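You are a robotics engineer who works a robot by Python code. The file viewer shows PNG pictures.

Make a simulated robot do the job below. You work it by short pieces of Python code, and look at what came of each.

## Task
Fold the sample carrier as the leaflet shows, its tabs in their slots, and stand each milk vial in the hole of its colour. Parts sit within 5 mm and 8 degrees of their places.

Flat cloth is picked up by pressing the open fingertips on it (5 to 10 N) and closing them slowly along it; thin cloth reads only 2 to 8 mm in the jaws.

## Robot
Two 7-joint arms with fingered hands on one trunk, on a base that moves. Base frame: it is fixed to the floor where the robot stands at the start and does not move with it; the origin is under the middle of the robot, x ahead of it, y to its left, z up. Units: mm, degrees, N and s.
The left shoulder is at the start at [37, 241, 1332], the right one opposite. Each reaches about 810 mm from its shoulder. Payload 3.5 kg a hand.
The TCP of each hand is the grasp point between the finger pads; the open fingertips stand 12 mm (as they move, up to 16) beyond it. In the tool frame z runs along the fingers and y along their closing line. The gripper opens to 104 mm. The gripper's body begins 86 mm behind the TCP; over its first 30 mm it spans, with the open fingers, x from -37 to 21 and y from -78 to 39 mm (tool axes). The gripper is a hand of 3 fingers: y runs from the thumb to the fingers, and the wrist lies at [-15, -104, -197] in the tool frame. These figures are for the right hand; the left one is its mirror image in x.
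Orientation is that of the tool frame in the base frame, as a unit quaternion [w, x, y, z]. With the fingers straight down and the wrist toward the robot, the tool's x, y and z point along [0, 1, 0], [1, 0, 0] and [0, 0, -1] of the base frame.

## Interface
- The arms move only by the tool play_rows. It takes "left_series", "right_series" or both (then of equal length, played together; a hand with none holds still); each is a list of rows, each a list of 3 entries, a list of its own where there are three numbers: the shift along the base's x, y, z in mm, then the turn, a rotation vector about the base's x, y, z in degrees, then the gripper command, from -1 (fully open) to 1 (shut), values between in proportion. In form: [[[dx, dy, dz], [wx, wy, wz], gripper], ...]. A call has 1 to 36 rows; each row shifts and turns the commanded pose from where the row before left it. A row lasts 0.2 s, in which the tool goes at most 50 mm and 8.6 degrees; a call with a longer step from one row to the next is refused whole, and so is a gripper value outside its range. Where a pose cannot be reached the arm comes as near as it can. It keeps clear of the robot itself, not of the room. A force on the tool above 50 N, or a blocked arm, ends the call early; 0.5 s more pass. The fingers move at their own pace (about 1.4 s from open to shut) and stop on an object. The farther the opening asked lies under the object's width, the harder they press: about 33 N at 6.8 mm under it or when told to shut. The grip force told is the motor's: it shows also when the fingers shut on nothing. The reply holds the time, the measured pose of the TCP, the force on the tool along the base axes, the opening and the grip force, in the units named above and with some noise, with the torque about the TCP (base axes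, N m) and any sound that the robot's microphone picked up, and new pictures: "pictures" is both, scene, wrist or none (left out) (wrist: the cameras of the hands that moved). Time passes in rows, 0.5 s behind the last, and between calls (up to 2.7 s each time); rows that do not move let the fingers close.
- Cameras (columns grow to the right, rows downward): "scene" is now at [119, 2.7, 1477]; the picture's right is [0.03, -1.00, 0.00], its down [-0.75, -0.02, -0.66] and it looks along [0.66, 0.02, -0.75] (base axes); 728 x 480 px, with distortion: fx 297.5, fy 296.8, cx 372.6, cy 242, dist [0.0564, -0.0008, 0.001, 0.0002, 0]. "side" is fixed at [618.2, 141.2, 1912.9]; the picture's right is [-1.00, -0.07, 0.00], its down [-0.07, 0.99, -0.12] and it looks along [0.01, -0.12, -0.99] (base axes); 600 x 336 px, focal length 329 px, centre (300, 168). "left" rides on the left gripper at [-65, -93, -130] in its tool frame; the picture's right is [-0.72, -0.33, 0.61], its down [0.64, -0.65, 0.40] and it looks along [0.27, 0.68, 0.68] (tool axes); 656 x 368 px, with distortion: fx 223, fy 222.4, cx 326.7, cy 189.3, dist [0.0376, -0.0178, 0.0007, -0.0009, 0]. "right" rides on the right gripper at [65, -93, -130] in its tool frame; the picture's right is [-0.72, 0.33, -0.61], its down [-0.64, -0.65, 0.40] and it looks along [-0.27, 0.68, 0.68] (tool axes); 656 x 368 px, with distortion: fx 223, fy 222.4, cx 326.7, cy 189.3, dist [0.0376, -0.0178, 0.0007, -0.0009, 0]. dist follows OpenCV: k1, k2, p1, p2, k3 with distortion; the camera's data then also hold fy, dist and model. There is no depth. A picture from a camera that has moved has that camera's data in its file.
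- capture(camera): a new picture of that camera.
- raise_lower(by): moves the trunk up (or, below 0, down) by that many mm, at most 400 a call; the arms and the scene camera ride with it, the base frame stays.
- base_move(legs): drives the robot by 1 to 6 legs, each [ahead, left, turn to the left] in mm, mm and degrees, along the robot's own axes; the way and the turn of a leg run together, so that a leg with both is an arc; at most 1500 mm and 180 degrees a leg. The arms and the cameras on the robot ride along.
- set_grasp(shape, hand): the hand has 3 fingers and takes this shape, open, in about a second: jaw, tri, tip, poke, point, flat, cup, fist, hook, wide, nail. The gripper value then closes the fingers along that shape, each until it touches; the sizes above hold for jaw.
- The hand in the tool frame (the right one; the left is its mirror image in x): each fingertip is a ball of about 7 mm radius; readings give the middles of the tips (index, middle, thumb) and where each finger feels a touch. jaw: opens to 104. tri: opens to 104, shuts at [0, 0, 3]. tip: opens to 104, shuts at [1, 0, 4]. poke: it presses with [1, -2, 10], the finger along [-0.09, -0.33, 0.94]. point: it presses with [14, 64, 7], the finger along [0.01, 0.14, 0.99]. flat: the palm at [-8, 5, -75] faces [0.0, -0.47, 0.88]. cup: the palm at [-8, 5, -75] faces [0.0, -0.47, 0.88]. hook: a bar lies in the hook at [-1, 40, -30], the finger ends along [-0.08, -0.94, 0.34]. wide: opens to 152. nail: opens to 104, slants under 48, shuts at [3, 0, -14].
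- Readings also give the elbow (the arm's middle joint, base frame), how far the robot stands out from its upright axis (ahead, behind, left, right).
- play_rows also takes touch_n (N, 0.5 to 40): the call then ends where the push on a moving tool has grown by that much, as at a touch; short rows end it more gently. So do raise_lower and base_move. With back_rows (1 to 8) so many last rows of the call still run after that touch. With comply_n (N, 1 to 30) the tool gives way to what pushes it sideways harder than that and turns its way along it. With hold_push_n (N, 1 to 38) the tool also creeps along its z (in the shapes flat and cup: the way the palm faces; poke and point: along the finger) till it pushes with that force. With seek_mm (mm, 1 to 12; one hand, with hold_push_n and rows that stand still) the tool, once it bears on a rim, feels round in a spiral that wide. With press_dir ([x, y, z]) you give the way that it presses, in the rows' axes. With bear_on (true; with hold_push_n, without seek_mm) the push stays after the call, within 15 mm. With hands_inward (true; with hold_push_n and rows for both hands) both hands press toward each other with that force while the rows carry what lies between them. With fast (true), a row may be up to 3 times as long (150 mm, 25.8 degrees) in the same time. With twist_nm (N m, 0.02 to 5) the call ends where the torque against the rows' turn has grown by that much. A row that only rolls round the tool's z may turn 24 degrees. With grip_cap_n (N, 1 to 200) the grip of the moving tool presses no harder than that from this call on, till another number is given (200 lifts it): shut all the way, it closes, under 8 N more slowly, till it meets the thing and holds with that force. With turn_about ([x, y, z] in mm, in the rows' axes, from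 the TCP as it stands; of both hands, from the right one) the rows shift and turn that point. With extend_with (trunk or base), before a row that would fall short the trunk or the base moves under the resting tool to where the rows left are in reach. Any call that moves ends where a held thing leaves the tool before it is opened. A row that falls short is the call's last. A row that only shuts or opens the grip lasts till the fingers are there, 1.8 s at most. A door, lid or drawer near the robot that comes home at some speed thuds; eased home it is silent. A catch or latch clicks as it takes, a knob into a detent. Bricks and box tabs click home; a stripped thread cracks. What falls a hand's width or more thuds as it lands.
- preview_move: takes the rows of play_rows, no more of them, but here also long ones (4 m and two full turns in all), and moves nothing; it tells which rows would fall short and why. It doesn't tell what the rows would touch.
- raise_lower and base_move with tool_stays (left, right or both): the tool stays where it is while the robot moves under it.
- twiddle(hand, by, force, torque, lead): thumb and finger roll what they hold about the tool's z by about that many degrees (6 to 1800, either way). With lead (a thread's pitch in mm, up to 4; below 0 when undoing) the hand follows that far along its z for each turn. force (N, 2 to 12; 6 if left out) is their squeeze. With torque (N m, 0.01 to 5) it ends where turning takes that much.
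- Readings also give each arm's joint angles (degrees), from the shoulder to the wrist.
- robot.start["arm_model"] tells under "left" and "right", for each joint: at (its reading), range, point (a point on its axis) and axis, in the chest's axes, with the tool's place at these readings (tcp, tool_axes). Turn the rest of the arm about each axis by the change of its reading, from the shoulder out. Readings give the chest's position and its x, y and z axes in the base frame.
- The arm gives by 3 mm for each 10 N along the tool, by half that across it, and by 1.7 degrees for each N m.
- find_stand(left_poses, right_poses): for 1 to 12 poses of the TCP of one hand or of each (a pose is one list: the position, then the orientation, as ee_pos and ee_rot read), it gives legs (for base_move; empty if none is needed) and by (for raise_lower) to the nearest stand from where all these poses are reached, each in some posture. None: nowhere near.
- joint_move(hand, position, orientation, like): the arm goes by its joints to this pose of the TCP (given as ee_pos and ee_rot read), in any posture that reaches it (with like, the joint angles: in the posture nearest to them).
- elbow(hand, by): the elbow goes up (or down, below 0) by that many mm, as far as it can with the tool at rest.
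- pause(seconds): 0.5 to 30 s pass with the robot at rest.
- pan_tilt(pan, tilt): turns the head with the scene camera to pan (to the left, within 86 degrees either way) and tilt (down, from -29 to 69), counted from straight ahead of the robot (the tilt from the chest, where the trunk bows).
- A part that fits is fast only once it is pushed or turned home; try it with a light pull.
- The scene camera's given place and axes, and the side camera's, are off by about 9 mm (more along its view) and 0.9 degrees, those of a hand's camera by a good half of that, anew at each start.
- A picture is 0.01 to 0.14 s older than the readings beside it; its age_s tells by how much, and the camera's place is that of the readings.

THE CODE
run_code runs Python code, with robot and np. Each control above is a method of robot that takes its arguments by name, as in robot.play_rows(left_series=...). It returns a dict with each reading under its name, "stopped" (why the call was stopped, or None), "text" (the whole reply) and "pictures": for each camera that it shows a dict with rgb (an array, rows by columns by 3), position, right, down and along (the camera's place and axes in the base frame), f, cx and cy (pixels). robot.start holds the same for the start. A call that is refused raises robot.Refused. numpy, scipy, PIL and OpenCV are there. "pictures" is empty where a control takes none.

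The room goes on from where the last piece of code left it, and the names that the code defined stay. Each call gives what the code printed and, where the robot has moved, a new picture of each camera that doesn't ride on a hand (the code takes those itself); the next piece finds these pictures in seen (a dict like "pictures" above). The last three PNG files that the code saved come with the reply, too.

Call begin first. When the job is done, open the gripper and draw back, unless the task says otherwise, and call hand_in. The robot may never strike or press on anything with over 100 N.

Request:
begin()

```text
The code runs in /workdir/runs/start0.
t: 0.0
left_ee_pos: [495.0, 209.1, 1147.1]
left_ee_rot: [0.0, 0.708, 0.707, 0.0]
left_force: [-0.9, 1.0, 0.0]
left_wrist_torque: [-0.02, 0.0, 0.0]
left_gripper_width: 103.7
left_finger_force: 0.2
left_shape: jaw
left_fingertips: [[-6.2, 57.9, 3.4], [11.3, 58.8, 3.1], [0.1, -58.6, 1.6]]
left_joint angles: [41.2, 12.2, -11.9, 116.8, 13.5, -115.0, 17.6]
left_elbow: [241.4, 299.3, 1118.9]
right_ee_pos: [380.3, -156.1, 1073.9]
right_ee_rot: [0.0, 0.707, 0.707, 0.001]
right_force: [-0.6, 0.6, 0.2]
right_wrist_torque: [0.03, -0.05, 0.0]
right_gripper_width: 103.3
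right_finger_force: 0.0
right_shape: jaw
right_fingertips: [[6.6, 58.7, 3.3], [-10.5, 59.6, 4.4], [0.0, -58.2, 2.4]]
right_joint angles: [14.1, -2.0, -16.8, 139.6, -9.8, -115.0, 10.3]
right_elbow: [119.9, -223.0, 1040.7]
trunk travel left (down, up): [-427.0, 327.0]
robot x, y, heading: [1.9, 1.5, -0.1]
stands out: [571.0, 240.0, 357.0, 295.0]
chest position: [17.4, -0.0, 1333.7]
chest axes: [[0.9988, 0.0, -0.0483], [0.0, 1.0, 0.0], [0.0483, 0.0, 0.9988]]
head pan, tilt: [1.8, 48.7]
at 0 s; pictures: scene, side
```

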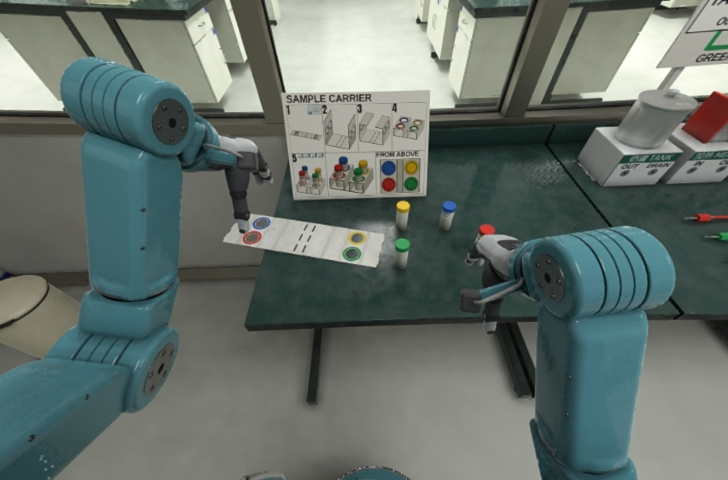

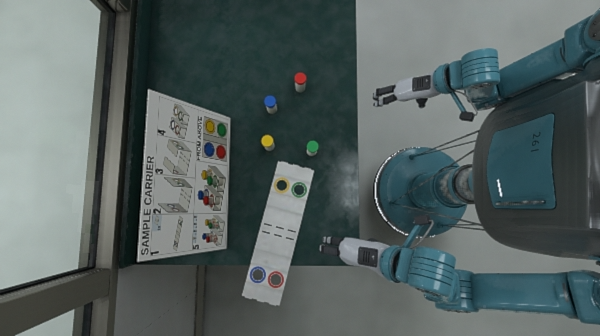

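```python
import cv2, json
from PIL import Image
print(robot.start.keys())
print(robot.start['text'][:200])
for k,v in robot.start['pictures'].items():
    print(k, {a:b for a,b in v.items() if a!='rgb'})
print(robot.start['arm_model'])
def save(img,name,scale=1,box=None):
    im=img
    if box is not None:
        im=im[box[1]:box[3],box[0]:box[2]]
    if scale!=1:
        im=cv2.resize(im,None,fx=scale,fy=scale,interpolation=cv2.INTER_CUBIC)
    Image.fromarray(np.ascontiguousarray(im)).save(name)
P=robot.start['pictures']
save(P['scene']['rgb'],'a.png',7,(275,85,440,205))
save(P['scene']['rgb'],'b.png',4,(210,190,510,300))
save(P['side']['rgb'],'c.png',4,(130,60,370,320))
```

```text
dict_keys(['stopped', 'text', 't', 'left_ee_pos', 'left_ee_rot', 'left_force', 'left_wrist_torque', 'left_gripper_width', 'left_finger_force', 'left_shape', 'left_fingertips', 'left_joint angles', 'left_elbow', 'right_ee_pos', 'right_ee_rot', 'right_force', 'right_wrist_torque', 'right_gripper_width', 'right_finger_force', 'right_shape', 'right_fingertips', 'right_joint angles', 'right_elbow', 'trunk travel left (down, up)', 'robot x, y, heading', 'stands out', 'chest position', 'chest axes', 'head pan, tilt', 'pictures', 'arm_model'])
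t: 0.0
left_ee_pos: [495.0, 209.1, 1147.1]
left_ee_rot: [0.0, 0.708, 0.707, 0.0]
left_force: [-0.9, 1.0, 0.0]
left_wrist_torque: [-0.02, 0.0, 0.0]
left_gripper_width: 103.7
left_finger_force: 0.2
left
scene {'position': array([ 119. ,    2.7, 1477. ]), 'right': array([ 0.0309, -0.9995,  0.    ]), 'down': array([-0.7508, -0.0232, -0.6601]), 'along': array([ 0.6598,  0.0204, -0.7512]), 'f': 297.5, 'cx': 372.6, 'cy': 242.0, 'fy': 296.8, 'dist': array([ 0.0564, -0.0008,  0.001 ,  0.0002,  0.    ]), 'model': 'radial', 'age_s': 0.112}
right {'position': array([ 286.2,  -89.8, 1205.2]), 'right': array([ 0.326 , -0.7193,  0.6135]), 'down': array([-0.6525, -0.6408, -0.4047]), 'along': array([ 0.6842, -0.2683, -0.6782]), 'f': 223.0, 'cx': 326.7, 'cy': 189.3, 'fy': 222.4, 'dist': array([ 0.0376, -0.0178,  0.0007, -0.0009,  0.    ]), 'model': 'radial', 'age_s': 0.131}
left {'position': array([ 401.7,  144.1, 1276.7]), 'right': array([-0.3268, -0.7182, -0.6143]), 'down': array([-0.6525,  0.6417, -0.403 ]), 'along': array([ 0.6838,  0.2691, -0.6783]), 'f': 223.0, 'cx': 326.7, 'cy': 189.3, 'fy': 222.4, 'dist': array([ 0.0376, -0.0178,  0.0007, -0.0009,  0.    ]), 'model': 'radial', 'age_s': 0.115}
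side {'position': array([ 618.2,  141.2, 1912.9]), 'right': array([-0.9972, -0.0745,  0.    ]), 'down': array([-0.0739,  0.9901, -0.1196]), 'along': array([ 0.0089, -0.1192, -0.9928]), 'f': 329.2, 'cx': 300.0, 'cy': 168.0, 'age_s': 0.12}
{'left': {'at': [41.15, 12.2, -11.87, 116.79, 13.51, -115.01, 17.64], 'range': [[-66.0, 170.0], [-23.0, 147.0], [-147.0, 147.0], [2.0, 144.0], [-164.0, 164.0], [-115.0, 115.0], [-172.0, 172.0]], 'point': [[20.0, 173.5, 0.0], [20.0, 240.5, 0.0], [78.2, 259.6, -66.6], [236.0, 298.5, -204.4], [297.4, 276.8, -137.2], [371.9, 224.8, 28.9], [407.1, 224.8, -13.4]], 'axis': [[0.0, -1.0, 0.0], [0.753, 0.0, 0.6581], [-0.6432, -0.2113, 0.736], [-0.0188, -0.9565, -0.291], [-0.3934, 0.2747, -0.8774], [-0.233, -0.953, -0.1939], [-0.6397, 0.0, 0.7687]], 'slides': [False, False, False, False, False, False, False], 'tcp': [485.8, 209.7, -163.1], 'tool_axes': [[0.0001, 1.0, 0.0], [0.9988, -0.0001, 0.0483], [0.0483, 0.0, -0.9988]]}, 'right': {'at': [14.09, -1.96, -16.84, 139.62, -9.85, -115.03, 10.27], 'range': [[-66.0, 170.0], [-23.0, 147.0], [-147.0, 147.0], [2.0, 144.0], [-164.0, 164.0], [-115.0, 115.0], [-172.0, 172.0]], 'point': [[20.0, -173.5, 0.0], [20.0, -240.5, 0.0], [42.0, -237.4, -87.7], [120.0, -221.9, -285.4], [181.7, -200.5, -218.3], [260.2, -170.0, -48.8], [295.4, -170.0, -91.1]], 'axis': [[0.0, -1.0, 0.0], [-0.9699, 0.0, -0.2434], [0.2432, 0.0342, -0.9694], [0.2889, -0.9566, 0.0388], [0.4146, 0.1615, 0.8956], [0.1371, -0.984, 0.114], [0.6398, 0.0, -0.7686]], 'slides': [False, False, False, False, False, False, False], 'tcp': [374.0, -154.8, -240.8], 'tool_axes': [[-0.0001, 1.0, 0.0], [0.9988, 0.0001, 0.0484], [0.0484, 0.0, -0.9988]]}}
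at 0 s; pictures: a.png, b.png, c.png
```

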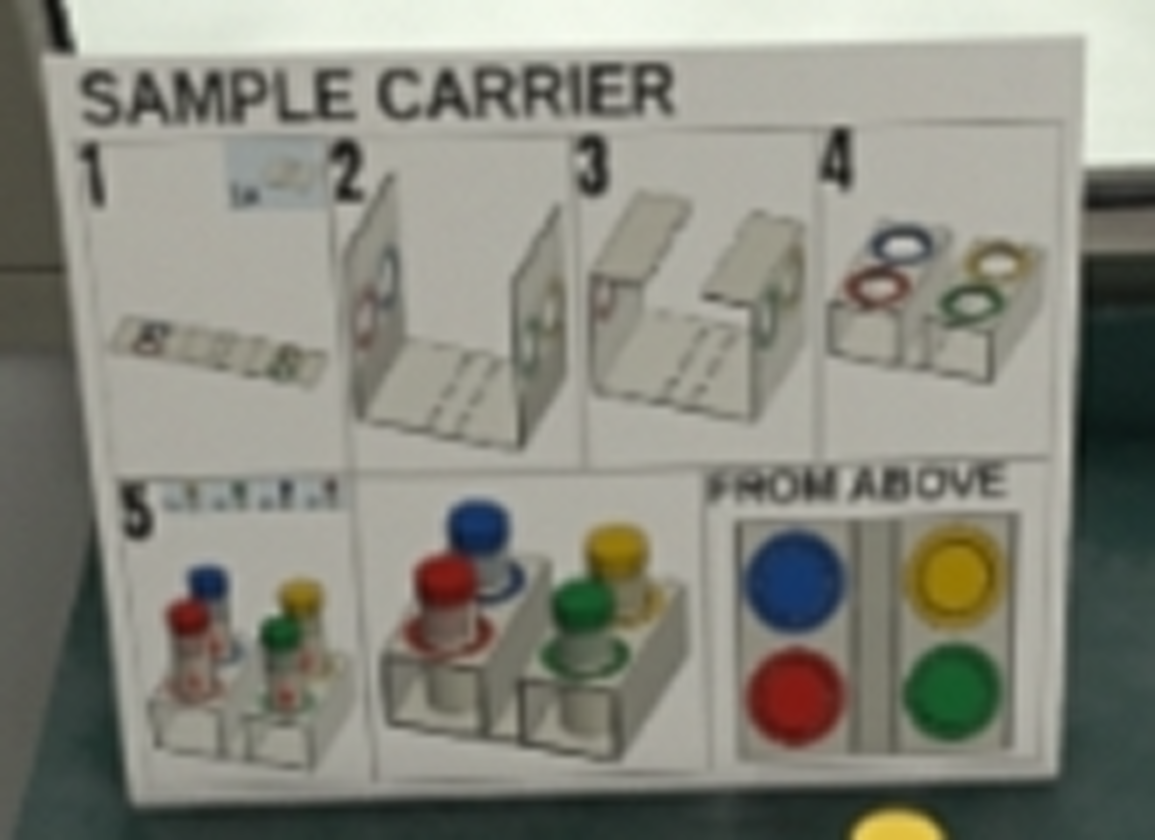

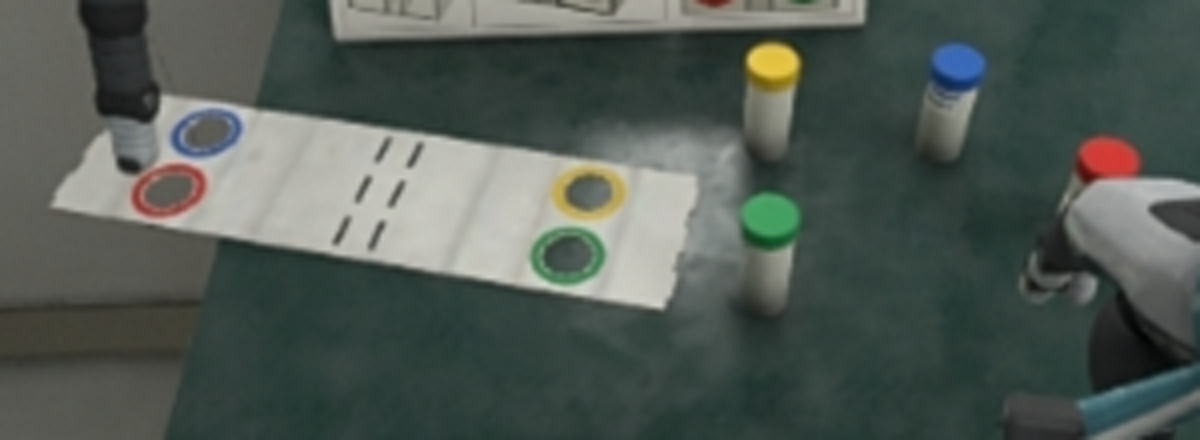

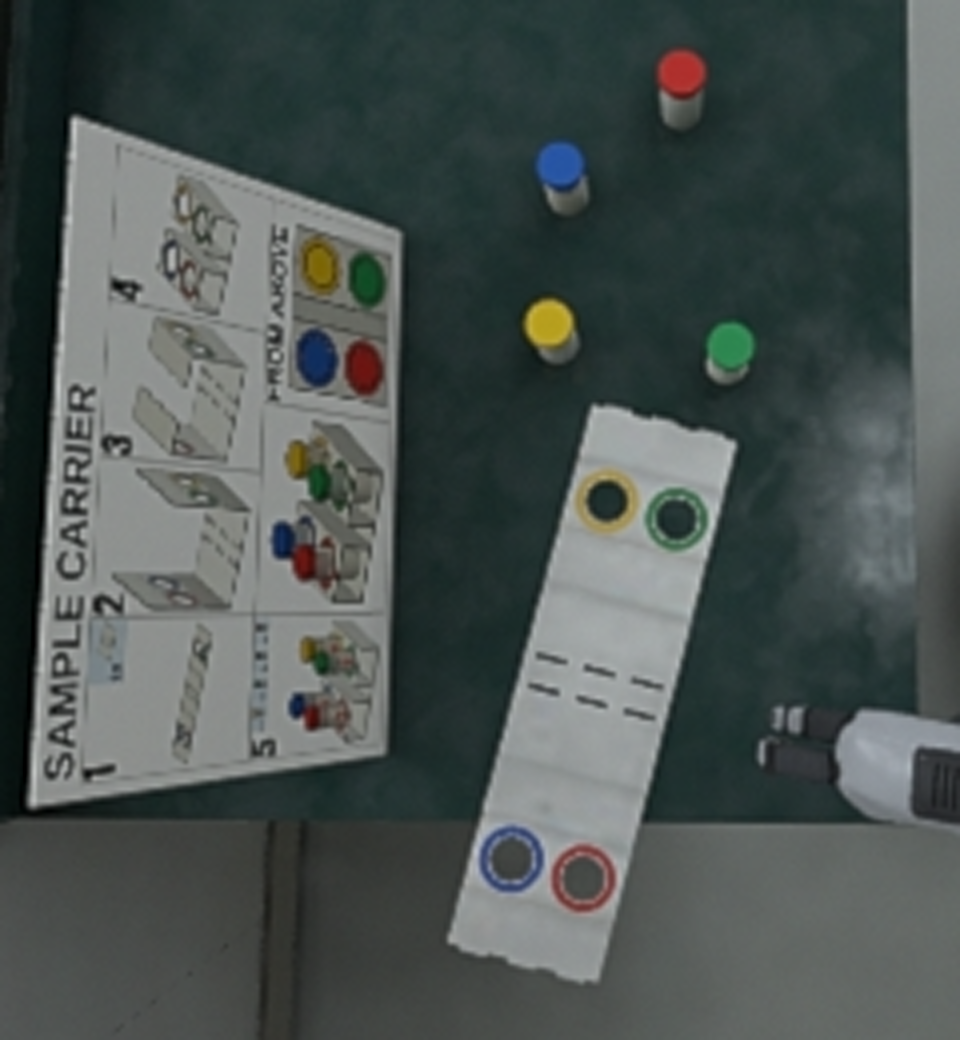

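```python
save(P['left']['rgb'],'a.png',2)
save(P['right']['rgb'],'b.png',2)
save(P['scene']['rgb'],'c.png',2)
import inspect
print([m for m in dir(robot) if not m.startswith('_')])
```

```text
['Refused', 'start']
at 0 s; pictures: a.png, b.png, c.png
```

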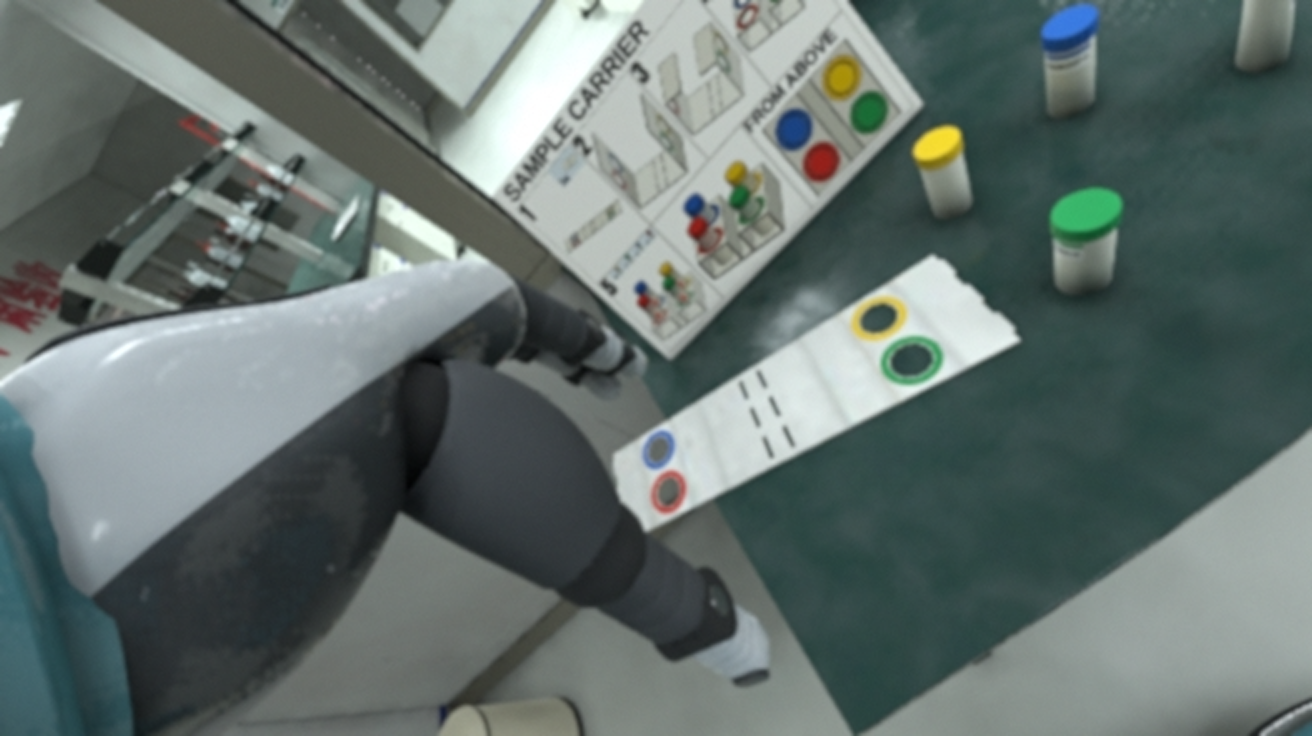

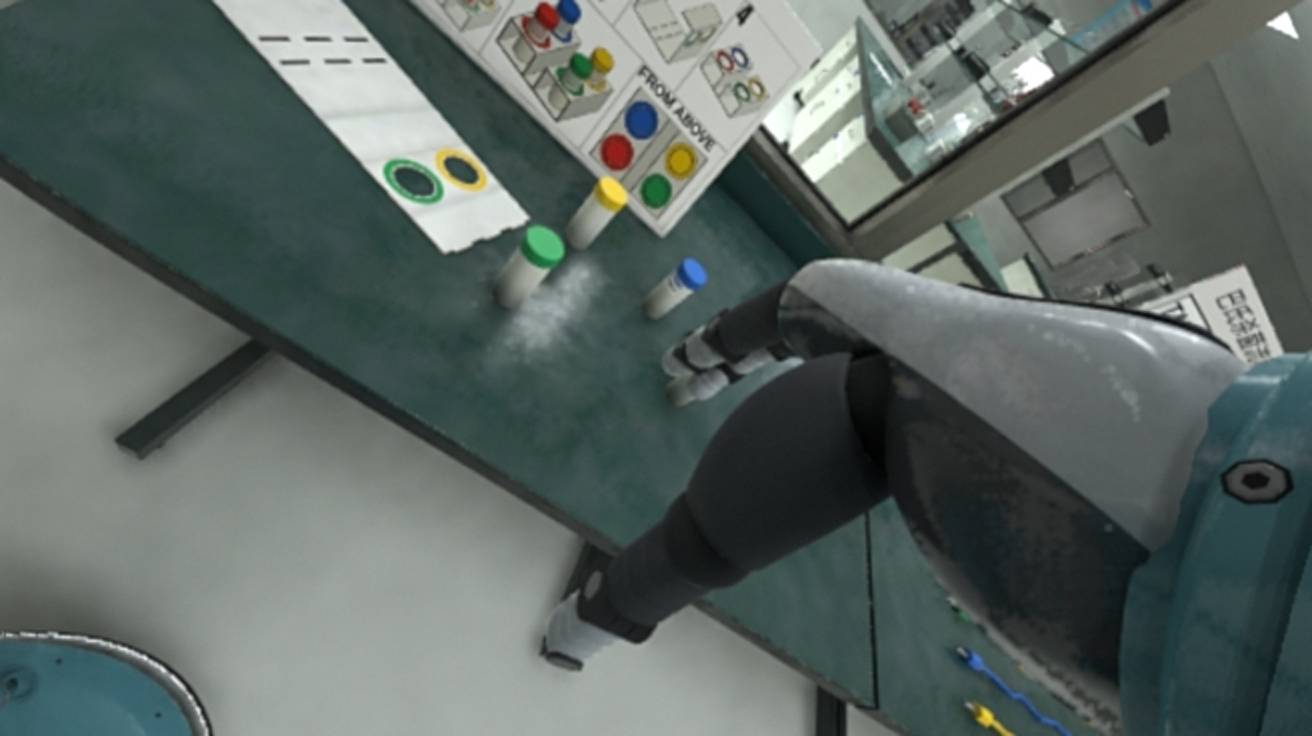

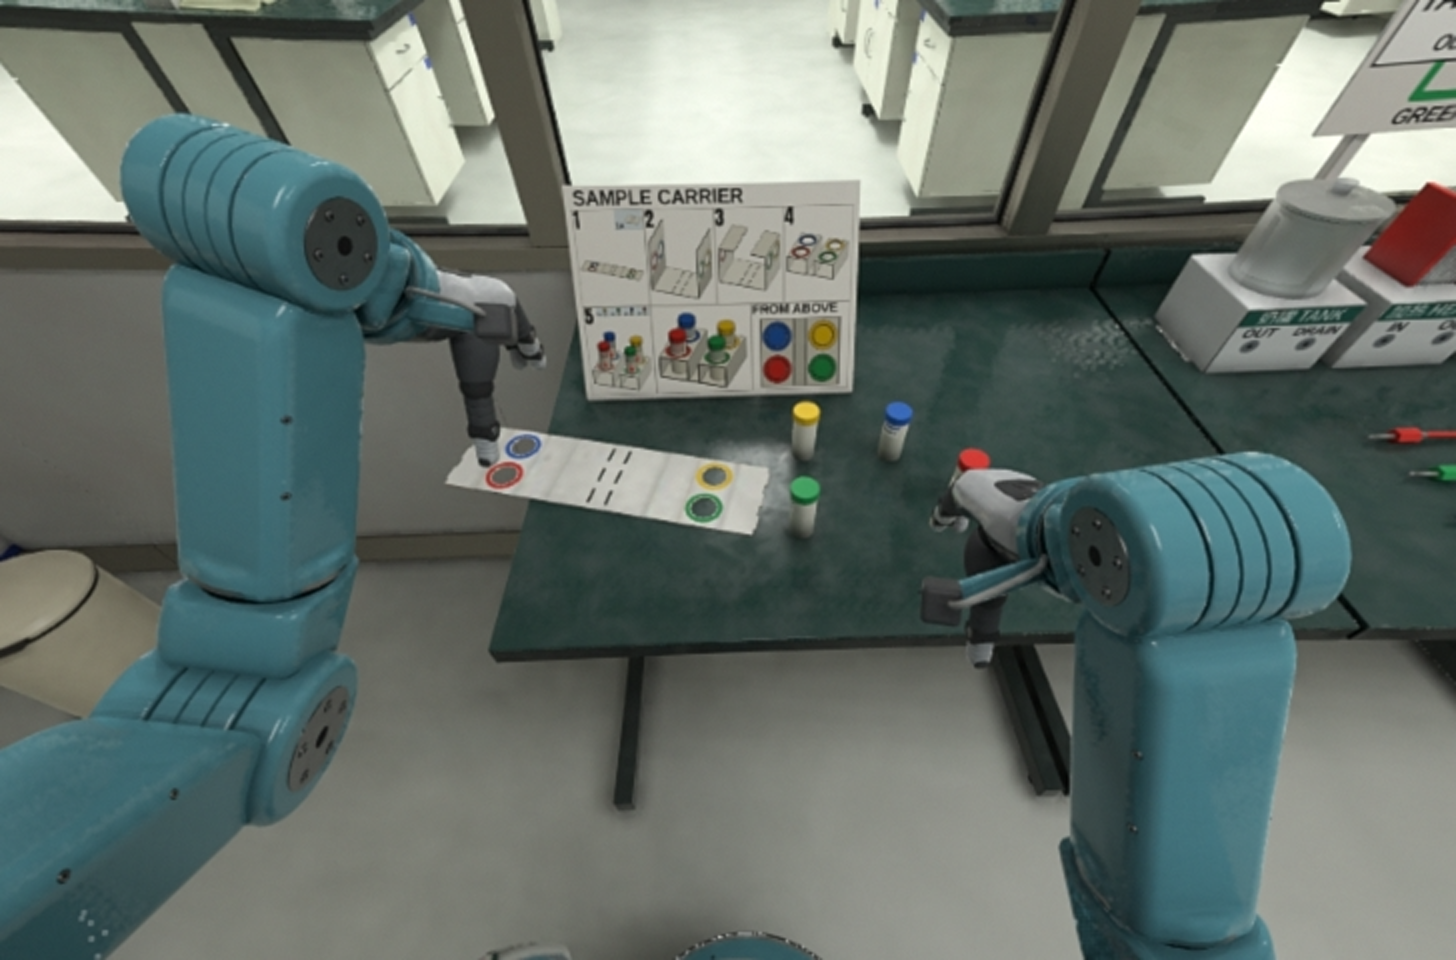

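```python
from scipy.spatial.transform import Rotation as Rot
from scipy.optimize import least_squares
np.set_printoptions(precision=1,suppress=True,linewidth=160)
def Kof(c):
    return np.array([[c['f'],0,c['cx']],[0,c.get('fy',c['f']),c['cy']],[0,0,1.]]), np.array(c.get('dist',np.zeros(5)),float)
def Rof(c):
    R=np.array([c['right'],c['down'],c['along']],float)
    u,s,vt=np.linalg.svd(R); return u@vt
def ray(c,px):
    K,d=Kof(c)
    p=cv2.undistortPoints(np.array(px,float).reshape(-1,1,2),K,d).reshape(-1,2)
    v=np.c_[p,np.ones(len(p))]@Rof(c)
    v/=np.linalg.norm(v,axis=1)[:,None]
    return v if np.ndim(px)>1 else v[0]
def proj(c,X):
    K,d=Kof(c)
    Xc=(np.array(X,float).reshape(-1,3)-c['position'])@Rof(c).T
    p,_=cv2.projectPoints(Xc,np.zeros(3),np.zeros(3),K,d)
    p=p.reshape(-1,2)
    return p if np.ndim(X)>1 else p[0]
def onz(c,px,z):
    v=ray(c,px); o=c['position']
    if v.ndim==1: return o+v*(z-o[2])/v[2]
    return o+v*((z-o[2])/v[:,2])[:,None]
def tri(obs):
    A=np.zeros((3,3));b=np.zeros(3)
    for c,px in obs:
        v=ray(c,px);M=np.eye(3)-np.outer(v,v);A+=M;b+=M@c['position']
    X=np.linalg.solve(A,b)
    return X,[np.linalg.norm(np.cross(X-c['position'],ray(c,px))) for c,px in obs]
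S,D,Lc,Rc=P['scene'],P['side'],P['left'],P['right']
def sd(x,y): return (130+x/4-0.375,60+y/4-0.375)
def sc(x,y): return (210+x/4-0.375,190+y/4-0.375)
def h2(x,y): return (x/2-.25,y/2-.25)
pts={
'yring':[(S,sc(589,192)),(D,sd(606,501)),(Lc,h2(879,318)),(Rc,h2(461,169))],
'gring':[(S,sc(568,255)),(D,sd(677,519)),(Lc,h2(912,360)),(Rc,h2(413,181))],
'bring':[(S,sc(207,132)),(D,sd(511,859)),(Lc,h2(659,449))],
'rring':[(S,sc(169,190)),(D,sd(583,878)),(Lc,h2(668,492))],
'gcap':[(S,sc(770,215)),(D,sd(730,345)),(Lc,h2(1086,210)),(Rc,h2(544,245))],
'ycap':[(S,sc(773,62)),(D,sd(549,322)),(Lc,h2(938,142)),(Rc,h2(612,192))],
'bcap':[(S,sc(958,63)),(D,sd(560,164)),(Lc,h2(1070,22)),(Rc,h2(692,273))],
'rcap':[(S,sc(1108,157)),(D,sd(682,72))],
'cornerNR':[(S,sc(667,308)),(D,sd(738,442)),(Lc,h2(1020,340)),(Rc,h2(445,252))],
'cornerFR':[(S,sc(697,177)),(D,sd(592,405)),(Lc,h2(933,255)),(Rc,h2(529,218))],
'cornerNL':[(S,sc(52,206)),(D,sd(600,983)),(Lc,h2(648,530))],
'tableNL':[(S,h2(490,651)),(Lc,h2(857,734))],
'leafL':[(S,h2(587,401)),(D,sd(386,753)),(Lc,h2(671,358))],
'leafR':[(S,h2(853,392)),(D,sd(403,232)),(Lc,h2(923,103)),(Rc,h2(663,236))],
'leafTL':[(S,h2(563,186)),(D,sd(28,808)),(Lc,h2(495,197))],
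'leafTR':[(S,h2(860,181)),(D,sd(73,116)),(Rc,h2(823,52))],
}
for k,o in pts.items():
    X,e=tri(o);print(k,X,np.array(e))
```

```text
yring [682.5  67.1 852.7] [2.5 6.2 5.3 1.9]
gring [624.1  77.3 853. ] [2.4 6.2 5.5 1.6]
bring [737.4 354.9 845.1] [3.6 4.1 2.6]
rring [679.4 366.2 844.4] [3.8 3.1 2.5]
gcap [592.7 -52.  934.9] [1.9 6.5 5.2 0.7]
ycap [731.4 -58.9 934.6] [1.9 5.6 4.9 1.6]
bcap [ 733.2 -182.5  934.9] [2.9 5.8 5.  2.7]
rcap [ 647.3 -262.   934.4] [4.2 4.2]
cornerNR [580.1  11.2 855.7] [4.  6.7 3.8 1.5]
cornerFR [700.1  -9.5 852.6] [2.2 5.8 4.7 1.3]
cornerNL [663.4 437.3 835.1] [ 9.  12.7 18.7]
tableNL [410.6 292.8 857.5] [0.1 0.1]
leafL [843.3 280.5 846.6] [1.1 4.5 3.4]
leafR [ 867.1 -141.1  858.4] [5.1 6.4 3.  1.5]
leafTL [ 996.5  292.3 1110.9] [3.1 4.7 1.9]
leafTR [1022.1 -130.6 1114.8] [2.4 3.8 1.5]
at 0 s; pictures: none, as the robot has not moved
```

```python
def rect(c,O,U,V,ur,vr,s=3,grid=None):
    us=np.arange(ur[0],ur[1],1/s);vs=np.arange(vr[1],vr[0],-1/s)
    uu,vv=np.meshgrid(us,vs)
    X=np.array(O)+uu[...,None]*np.array(U)+vv[...,None]*np.array(V)
    Xc=(X.reshape(-1,3)-c['position'])@Rof(c).T
    K,d=Kof(c)
    x=Xc[:,0]/Xc[:,2];y=Xc[:,1]/Xc[:,2];r2=x*x+y*y
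    k=1+d[0]*r2+d[1]*r2*r2+d[4]*r2**3
    xd=x*k+2*d[2]*x*y+d[3]*(r2+2*x*x);yd=y*k+d[2]*(r2+2*y*y)+2*d[3]*x*y
    mx=K[0,0]*xd+K[0,2];my=K[1,1]*yd+K[1,2]
    bad=(Xc[:,2]<=1)|(r2>4.5)
    mx[bad]=-10;my[bad]=-10
    im=cv2.remap(c['rgb'],mx.reshape(uu.shape).astype(np.float32),my.reshape(uu.shape).astype(np.float32),cv2.INTER_CUBIC)
    if grid:
        im=im.copy()
        for u in np.arange(np.ceil(ur[0]/grid)*grid,ur[1],grid):
            x=int(round((u-ur[0])*s));cv2.line(im,(x,0),(x,8),(255,255,0),1);cv2.line(im,(x,im.shape[0]-9),(x,im.shape[0]-1),(255,255,0),1);cv2.putText(im,str(int(u)),(x-12,20),0,0.35,(255,255,0),1)
        for v in np.arange(np.ceil(vr[0]/grid)*grid,vr[1],grid):
            y=int(round((vr[1]-v)*s));cv2.line(im,(0,y),(8,y),(255,255,0),1);cv2.putText(im,str(int(v)),(10,y+4),0,0.35,(255,255,0),1)
    return im
O=np.array([681,216,852.]);a=np.radians(10.9)
U=np.array([-np.sin(a),-np.cos(a),0]);V=np.array([np.cos(a),-np.sin(a),0])
ims=[rect(c,O,U,V,(-250,250),(-80,80),2.6,20) for c in (S,D,Lc,Rc)]
save(np.vstack(ims[:2]),'a.png');save(np.vstack(ims[2:]),'b.png')
```

```text
at 0 s; pictures: a.png, b.png
```

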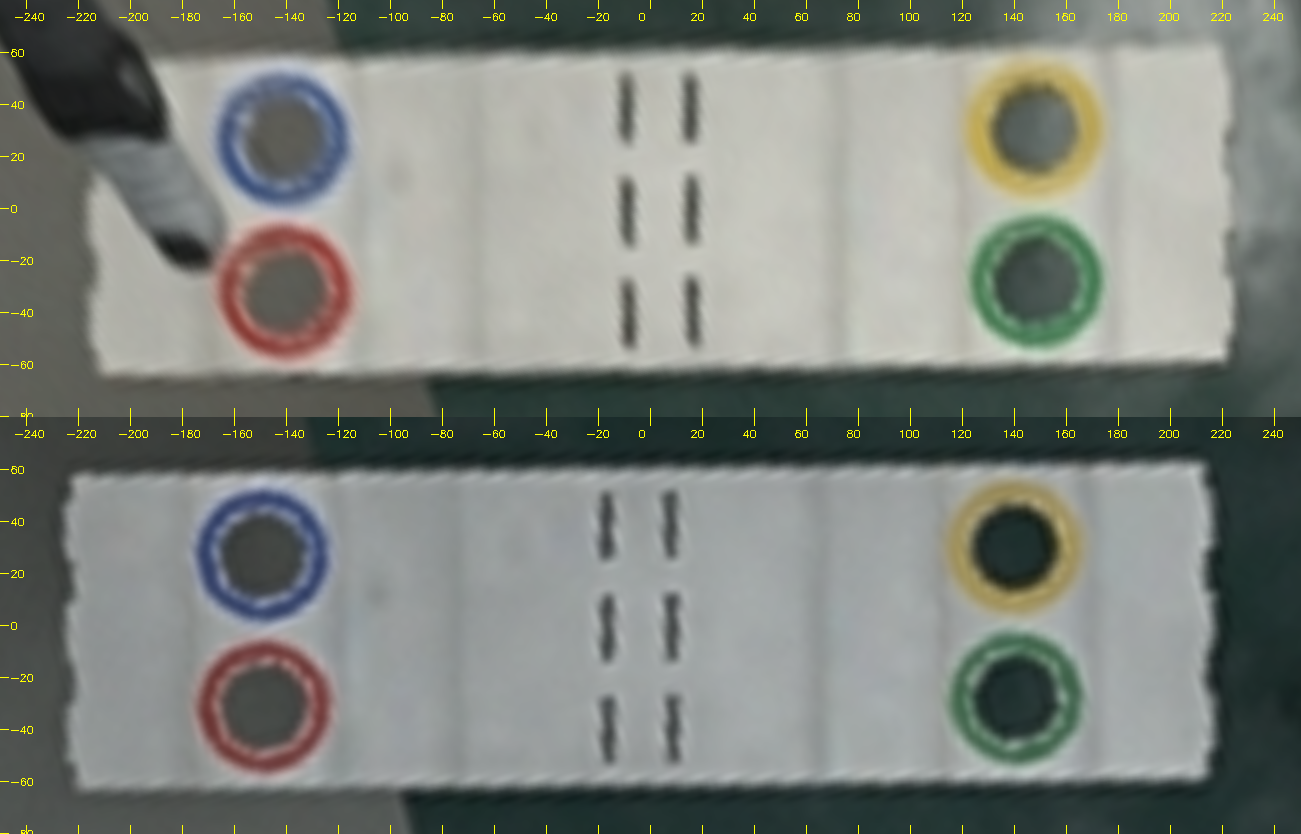

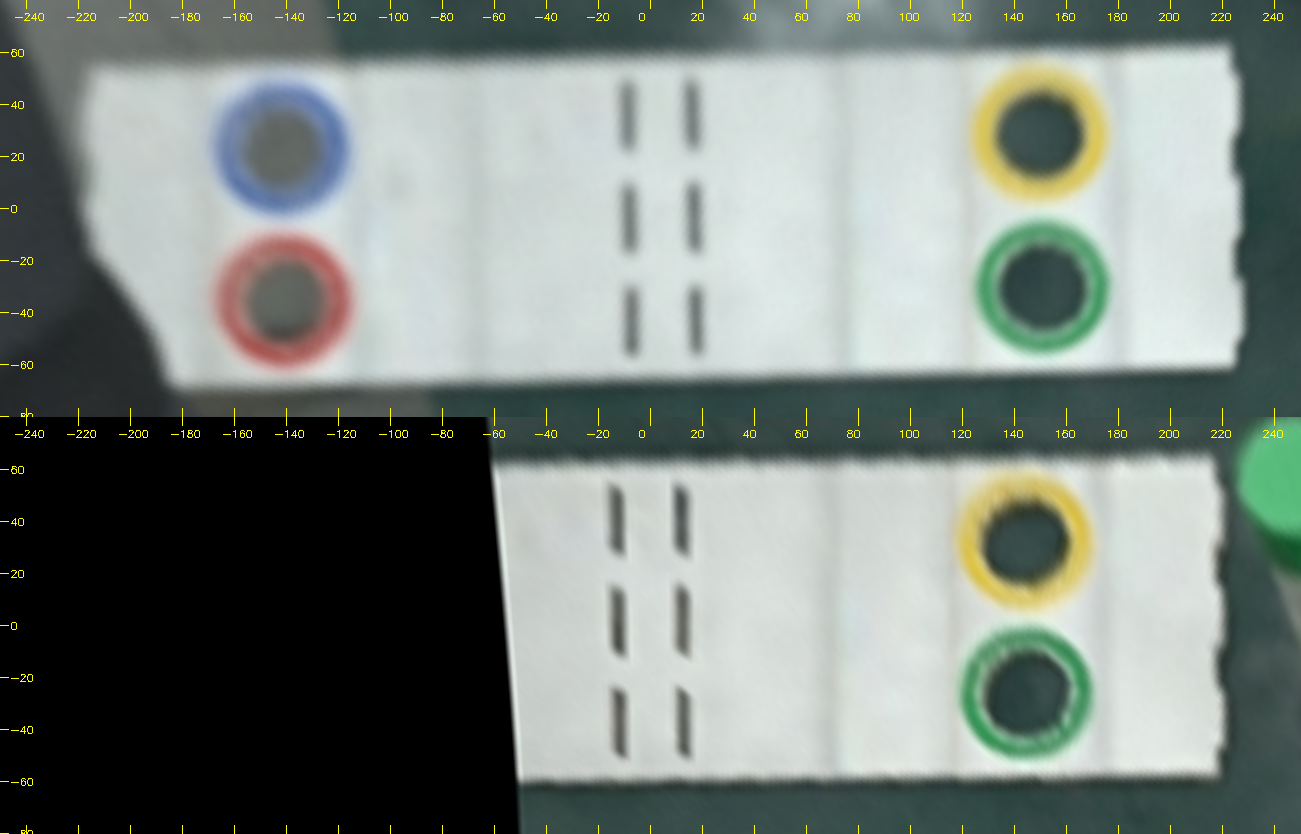

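```python
ST=dict(robot.start)
def q2R(q): return Rot.from_quat([q[1],q[2],q[3],q[0]]).as_matrix()
def R2q(R):
    x,y,z,w=Rot.from_matrix(R).as_quat(); return [float(w),float(x),float(y),float(z)]
def upd(r):
    for k,v in r.items():
        if k!='pictures': ST[k]=v
    return r
def pose(h): return np.array(ST[h+'_ee_pos'],float), q2R(ST[h+'_ee_rot'])
GR={'left':-1.,'right':-1.}
def mkrows(p0,R0,wps,step=30,ang=7,g0=-1):
    rows=[]
    for w in wps:
        p1=np.array(w[0],float) if w[0] is not None else p0
        R1=w[1] if len(w)>1 and w[1] is not None else R0
        g=w[2] if len(w)>2 and w[2] is not None else g0
        rv=Rot.from_matrix(R1@R0.T).as_rotvec(degrees=True)
        n=max(1,int(np.ceil(np.linalg.norm(p1-p0)/step)),int(np.ceil(np.linalg.norm(rv)/ang)))
        rows+=[[((p1-p0)/n).tolist(),(rv/n).tolist(),float(g)] for _ in range(n)]
        p0,R0,g0=p1,R1,g
    return rows
def show(h):
    p,R=pose(h)
    print(h,'t',ST['t'],'p',p,'F',np.array(ST[h+'_force']),'T',ST[h+'_wrist_torque'],'w',ST[h+'_gripper_width'],'gf',ST[h+'_finger_force'],'J',np.array(ST[h+'_joint angles']).round(0),'stop',ST.get('stopped'))
def go(h,wps,step=30,ang=7,quiet=False,**kw):
    p0,R0=pose(h)
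    rows=mkrows(p0,R0,wps,step,ang,GR[h])
    r=None
    for i in range(0,len(rows),36):
        r=upd(robot.play_rows(**{h+'_series':rows[i:i+36]},**kw))
        GR[h]=rows[i:i+36][-1][2]
        if r['stopped']: break
    if not quiet: show(h)
    return r
def prev(h,wps):
    p0,R0=pose(h)
    rows=mkrows(p0,R0,wps,2000,170,GR[h])
    return robot.preview_move(**{h+'_series':rows})['text']
def cap(n):
    return robot.capture(camera=n)['pictures'][n]
RD=np.array([[0,1,0],[1,0,0],[0,0,-1.]]).T
def Rz(a): return Rot.from_euler('z',a,degrees=True).as_matrix()
def Ry(a): return Rot.from_euler('y',a,degrees=True).as_matrix()
def Rx(a): return Rot.from_euler('x',a,degrees=True).as_matrix()
print(prev('left',[([700,150,1100],RD)]))
print(prev('left',[([760,130,1060],RD)]))
print(prev('right',[([640,0,1060],RD)]))
```

```text
every row is in reach
left fingertips at the last pose, as now bent (base frame): [[758.0, 145.0, 1097.0], [759.0, 162.0, 1096.0], [641.0, 151.0, 1098.0]]
left hand would fall short: row 1 (row 1: the arm is stretched; short by 46.0 mm and 0.0 degrees; the last pose is in reach with the trunk moved by -250.0 mm; with extend_with the robot looks for a place from which the rows are in reach)
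left fingertips at the last pose, as now bent (base frame): [[818.0, 125.0, 1057.0], [819.0, 142.0, 1056.0], [701.0, 131.0, 1058.0]]
every row is in reach
right fingertips at the last pose, as now bent (base frame): [[697.0, 7.0, 1058.0], [698.0, -10.0, 1057.0], [580.0, 1.0, 1059.0]]
at 0 s; pictures: scene, side
```

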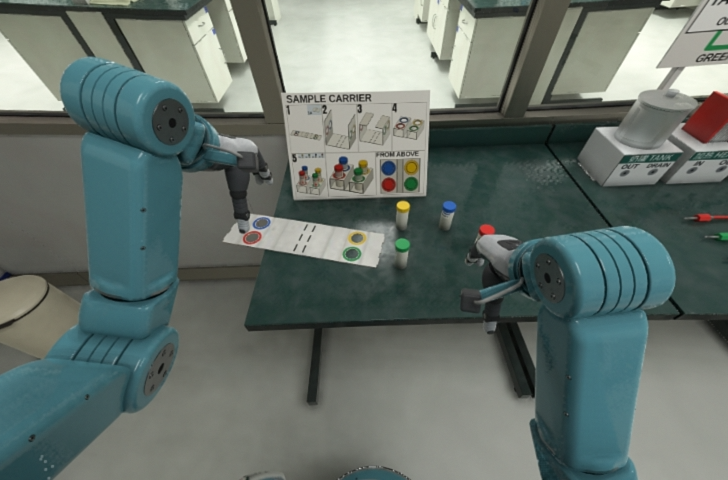

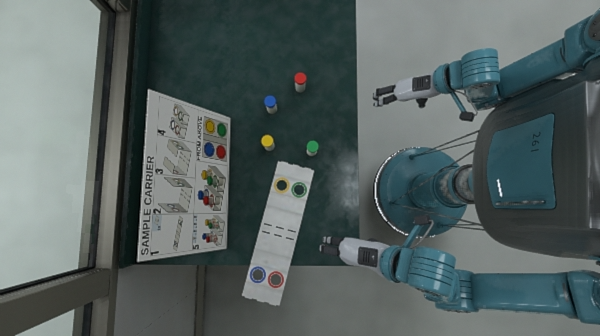

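```python
Rl=Ry(-20)@RD
print(prev('left',[([760,220,1090],Rl)]))
go('left',[([760,220,1090],Rl)],step=25)
c=cap('left');save(c['rgb'],'a.png',2)
A=np.array([843.3,280.5,850]);B=np.array([867.1,-141.1,850]);C=np.array([996.5,292.3,1112])
u=(B-A)/np.linalg.norm(B-A);v=C-A;v-=u*(v@u);v/=np.linalg.norm(v)
LEAF=(A,u,v)
save(rect(c,A,u,v,(-10,440),(-10,320),3.2),'b.png')
```

```text
every row is in reach
left fingertips at the last pose, as now bent (base frame): [[815.0, 215.0, 1107.0], [817.0, 232.0, 1106.0], [705.0, 221.0, 1068.0]]
left t 2.6 p [ 757.2  220.6 1090.4] F [ 0.6 -0.1  0.1] T [0.01, 0.05, 0.01] w 103.7 gf 0.1 J [ 65.   7. -21.  41.  12. -45.  12.] stop None
at 3 s; pictures: scene, side, a.png, b.png
```

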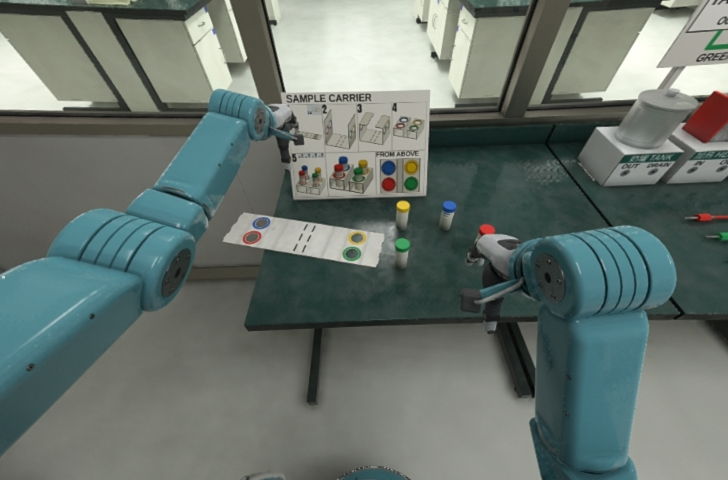

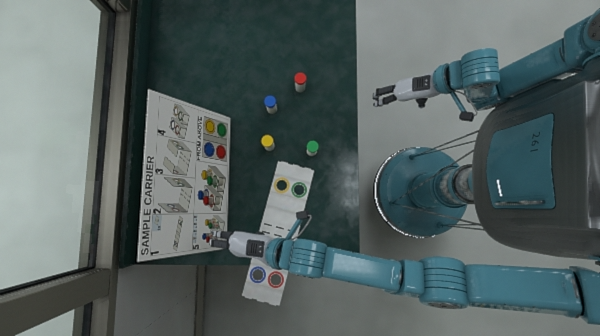

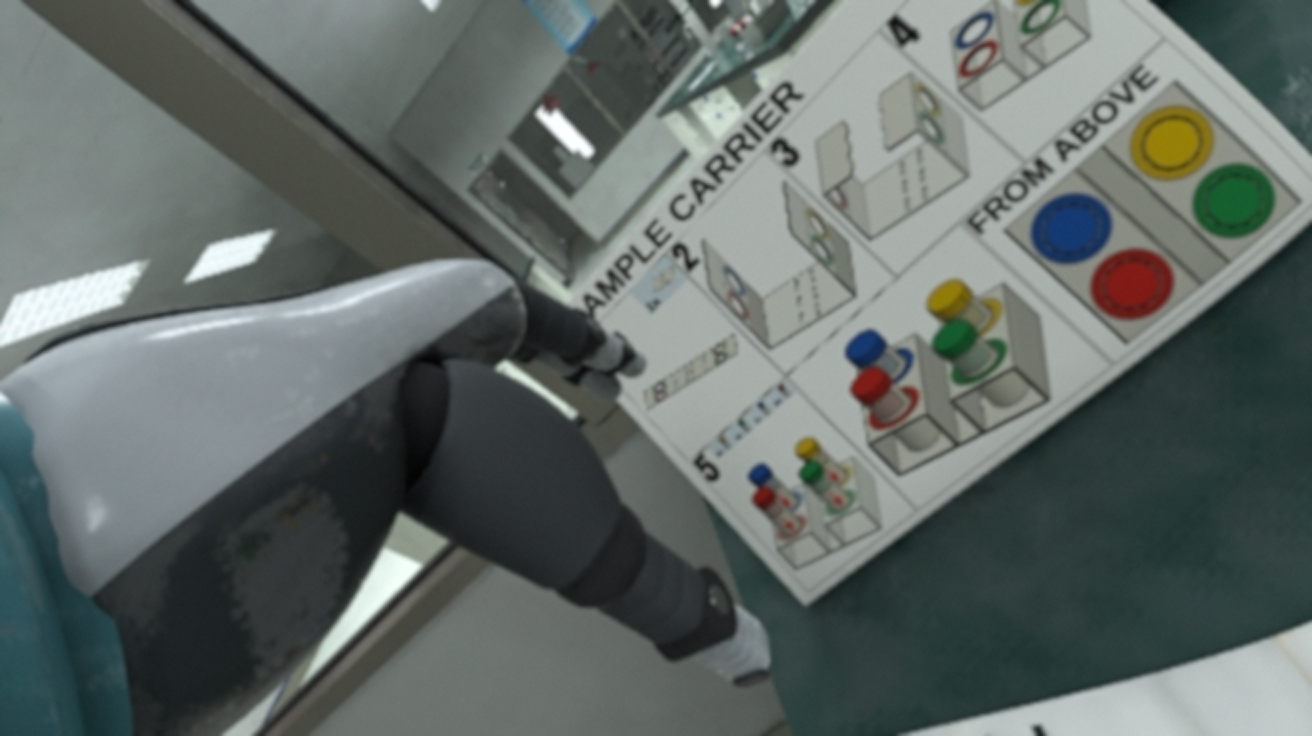

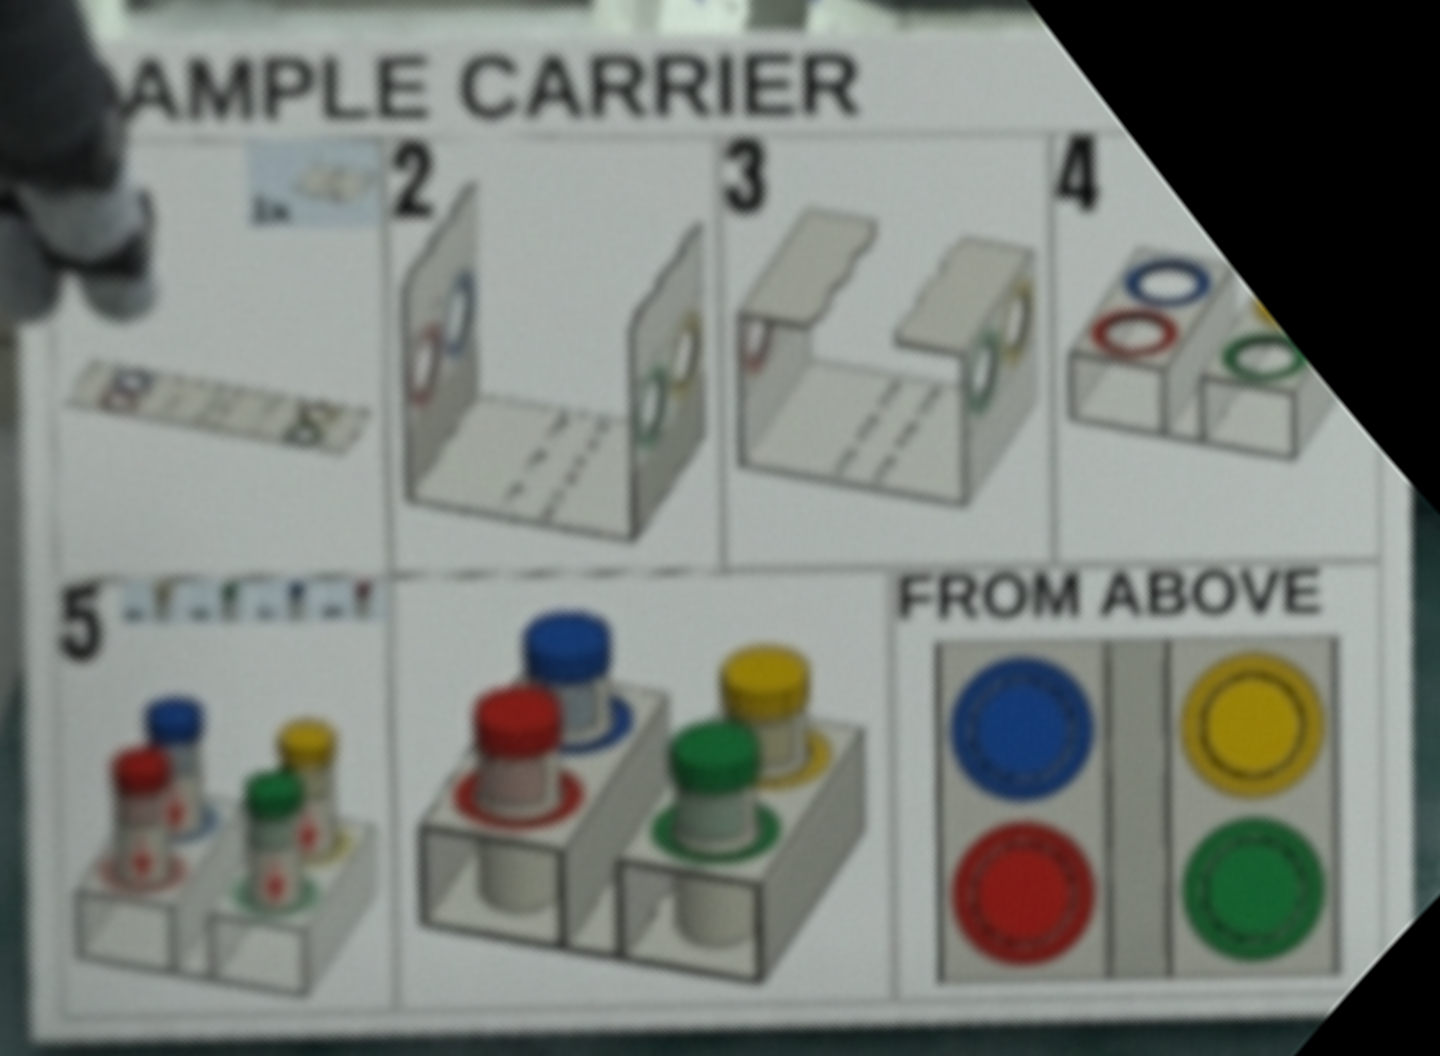

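```python
CAL=[('left',c,pose('left'))]
go('left',[([520,230,1100],RD)],step=30)
for px in [(490,651),(900,637),(1340,626),(528,500),(556,410),(578,345)]:
    print('S',onz(S,h2(*px),850))
for px in [(908,10),(916,690),(700,824),(200,820)]:
    print('D',onz(D,sd(*px),850))
print('foot',onz(S,h2(625,806),20),onz(S,h2(1050,795),20))
r=upd(robot.pan_tilt(pan=55,tilt=55))
save(r['pictures']['scene']['rgb'],'a.png',1.5)
S2=r['pictures']['scene']
r=upd(robot.pan_tilt(pan=0,tilt=52))
```

```text
left t 4.6 p [ 522.3  230.  1099.6] F [-0.9  0.  -0.5] T [-0.01, 0.02, -0.01] w 103.7 gf 0.0 J [ 39.  25. -20. 110.  23. -99.  26.] stop None
S [414.1 296.5 850. ]
S [ 444.  -162.8  850. ]
S [ 481.2 -646.8  850. ]
S [632.6 315.2 850. ]
S [816.3 321.5 850. ]
S [987.  323.7 850. ]
D [ 463.6 -360.5  850. ]
D [426.7 204.3 850. ]
D [590.3 320.4 850. ]
D [982.  346.6 850. ]
foot [456.  276.6  20. ] [ 513.3 -651.6   20. ]
at 8 s; pictures: scene, side, a.png
```

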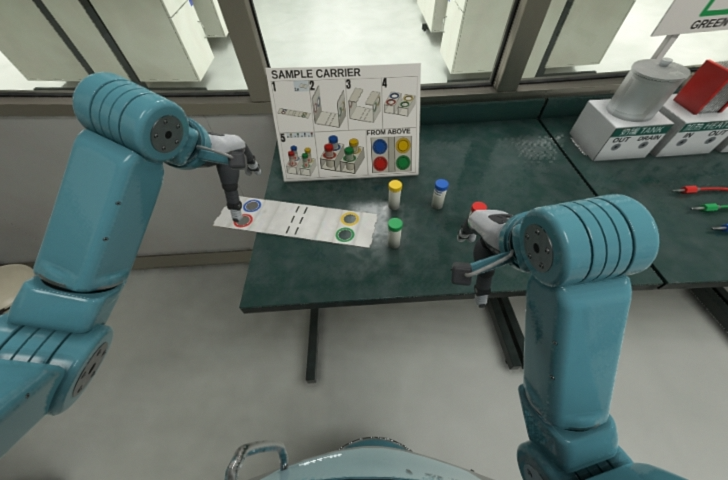

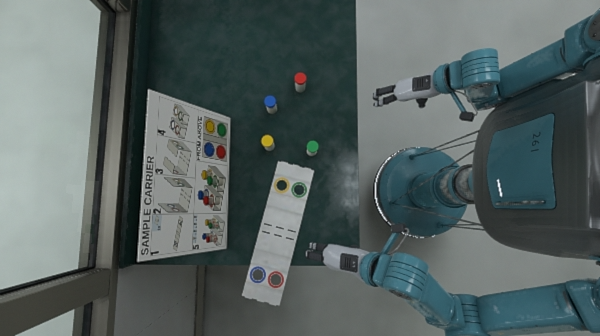

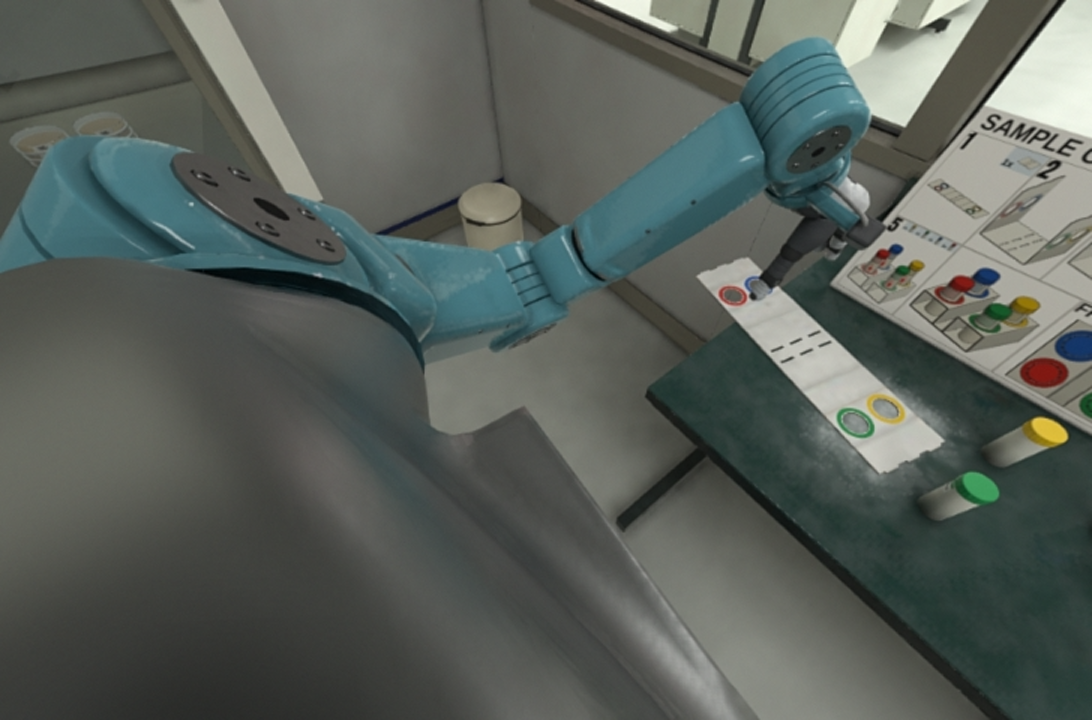

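```python
for px in [(430,362),(490,347),(600,280),(700,350),(380,235),(500,180)]:
    print(px,onz(S2,(px[0]/1.5,px[1]/1.5),0))
print(onz(S2,(490/1.5,200/1.5),400))
r=upd(robot.pan_tilt(pan=80,tilt=25))
S3=r['pictures']['scene'];save(S3['rgb'],'a.png',1.5)
r=upd(robot.pan_tilt(pan=0,tilt=52))
```

```text
(430, 362) [ 250.1 1210.8    0. ]
(490, 347) [ 484.4 1139.     0. ]
(600, 280) [1095.2 1185.4    0. ]
(700, 350) [1179.3  632.7   -0. ]
(380, 235) [ 390.6 2057.1    0. ]
(500, 180) [1119.8 2123.7    0. ]
[ 736.1 1471.5  400. ]
at 12 s; pictures: scene, side, a.png
```

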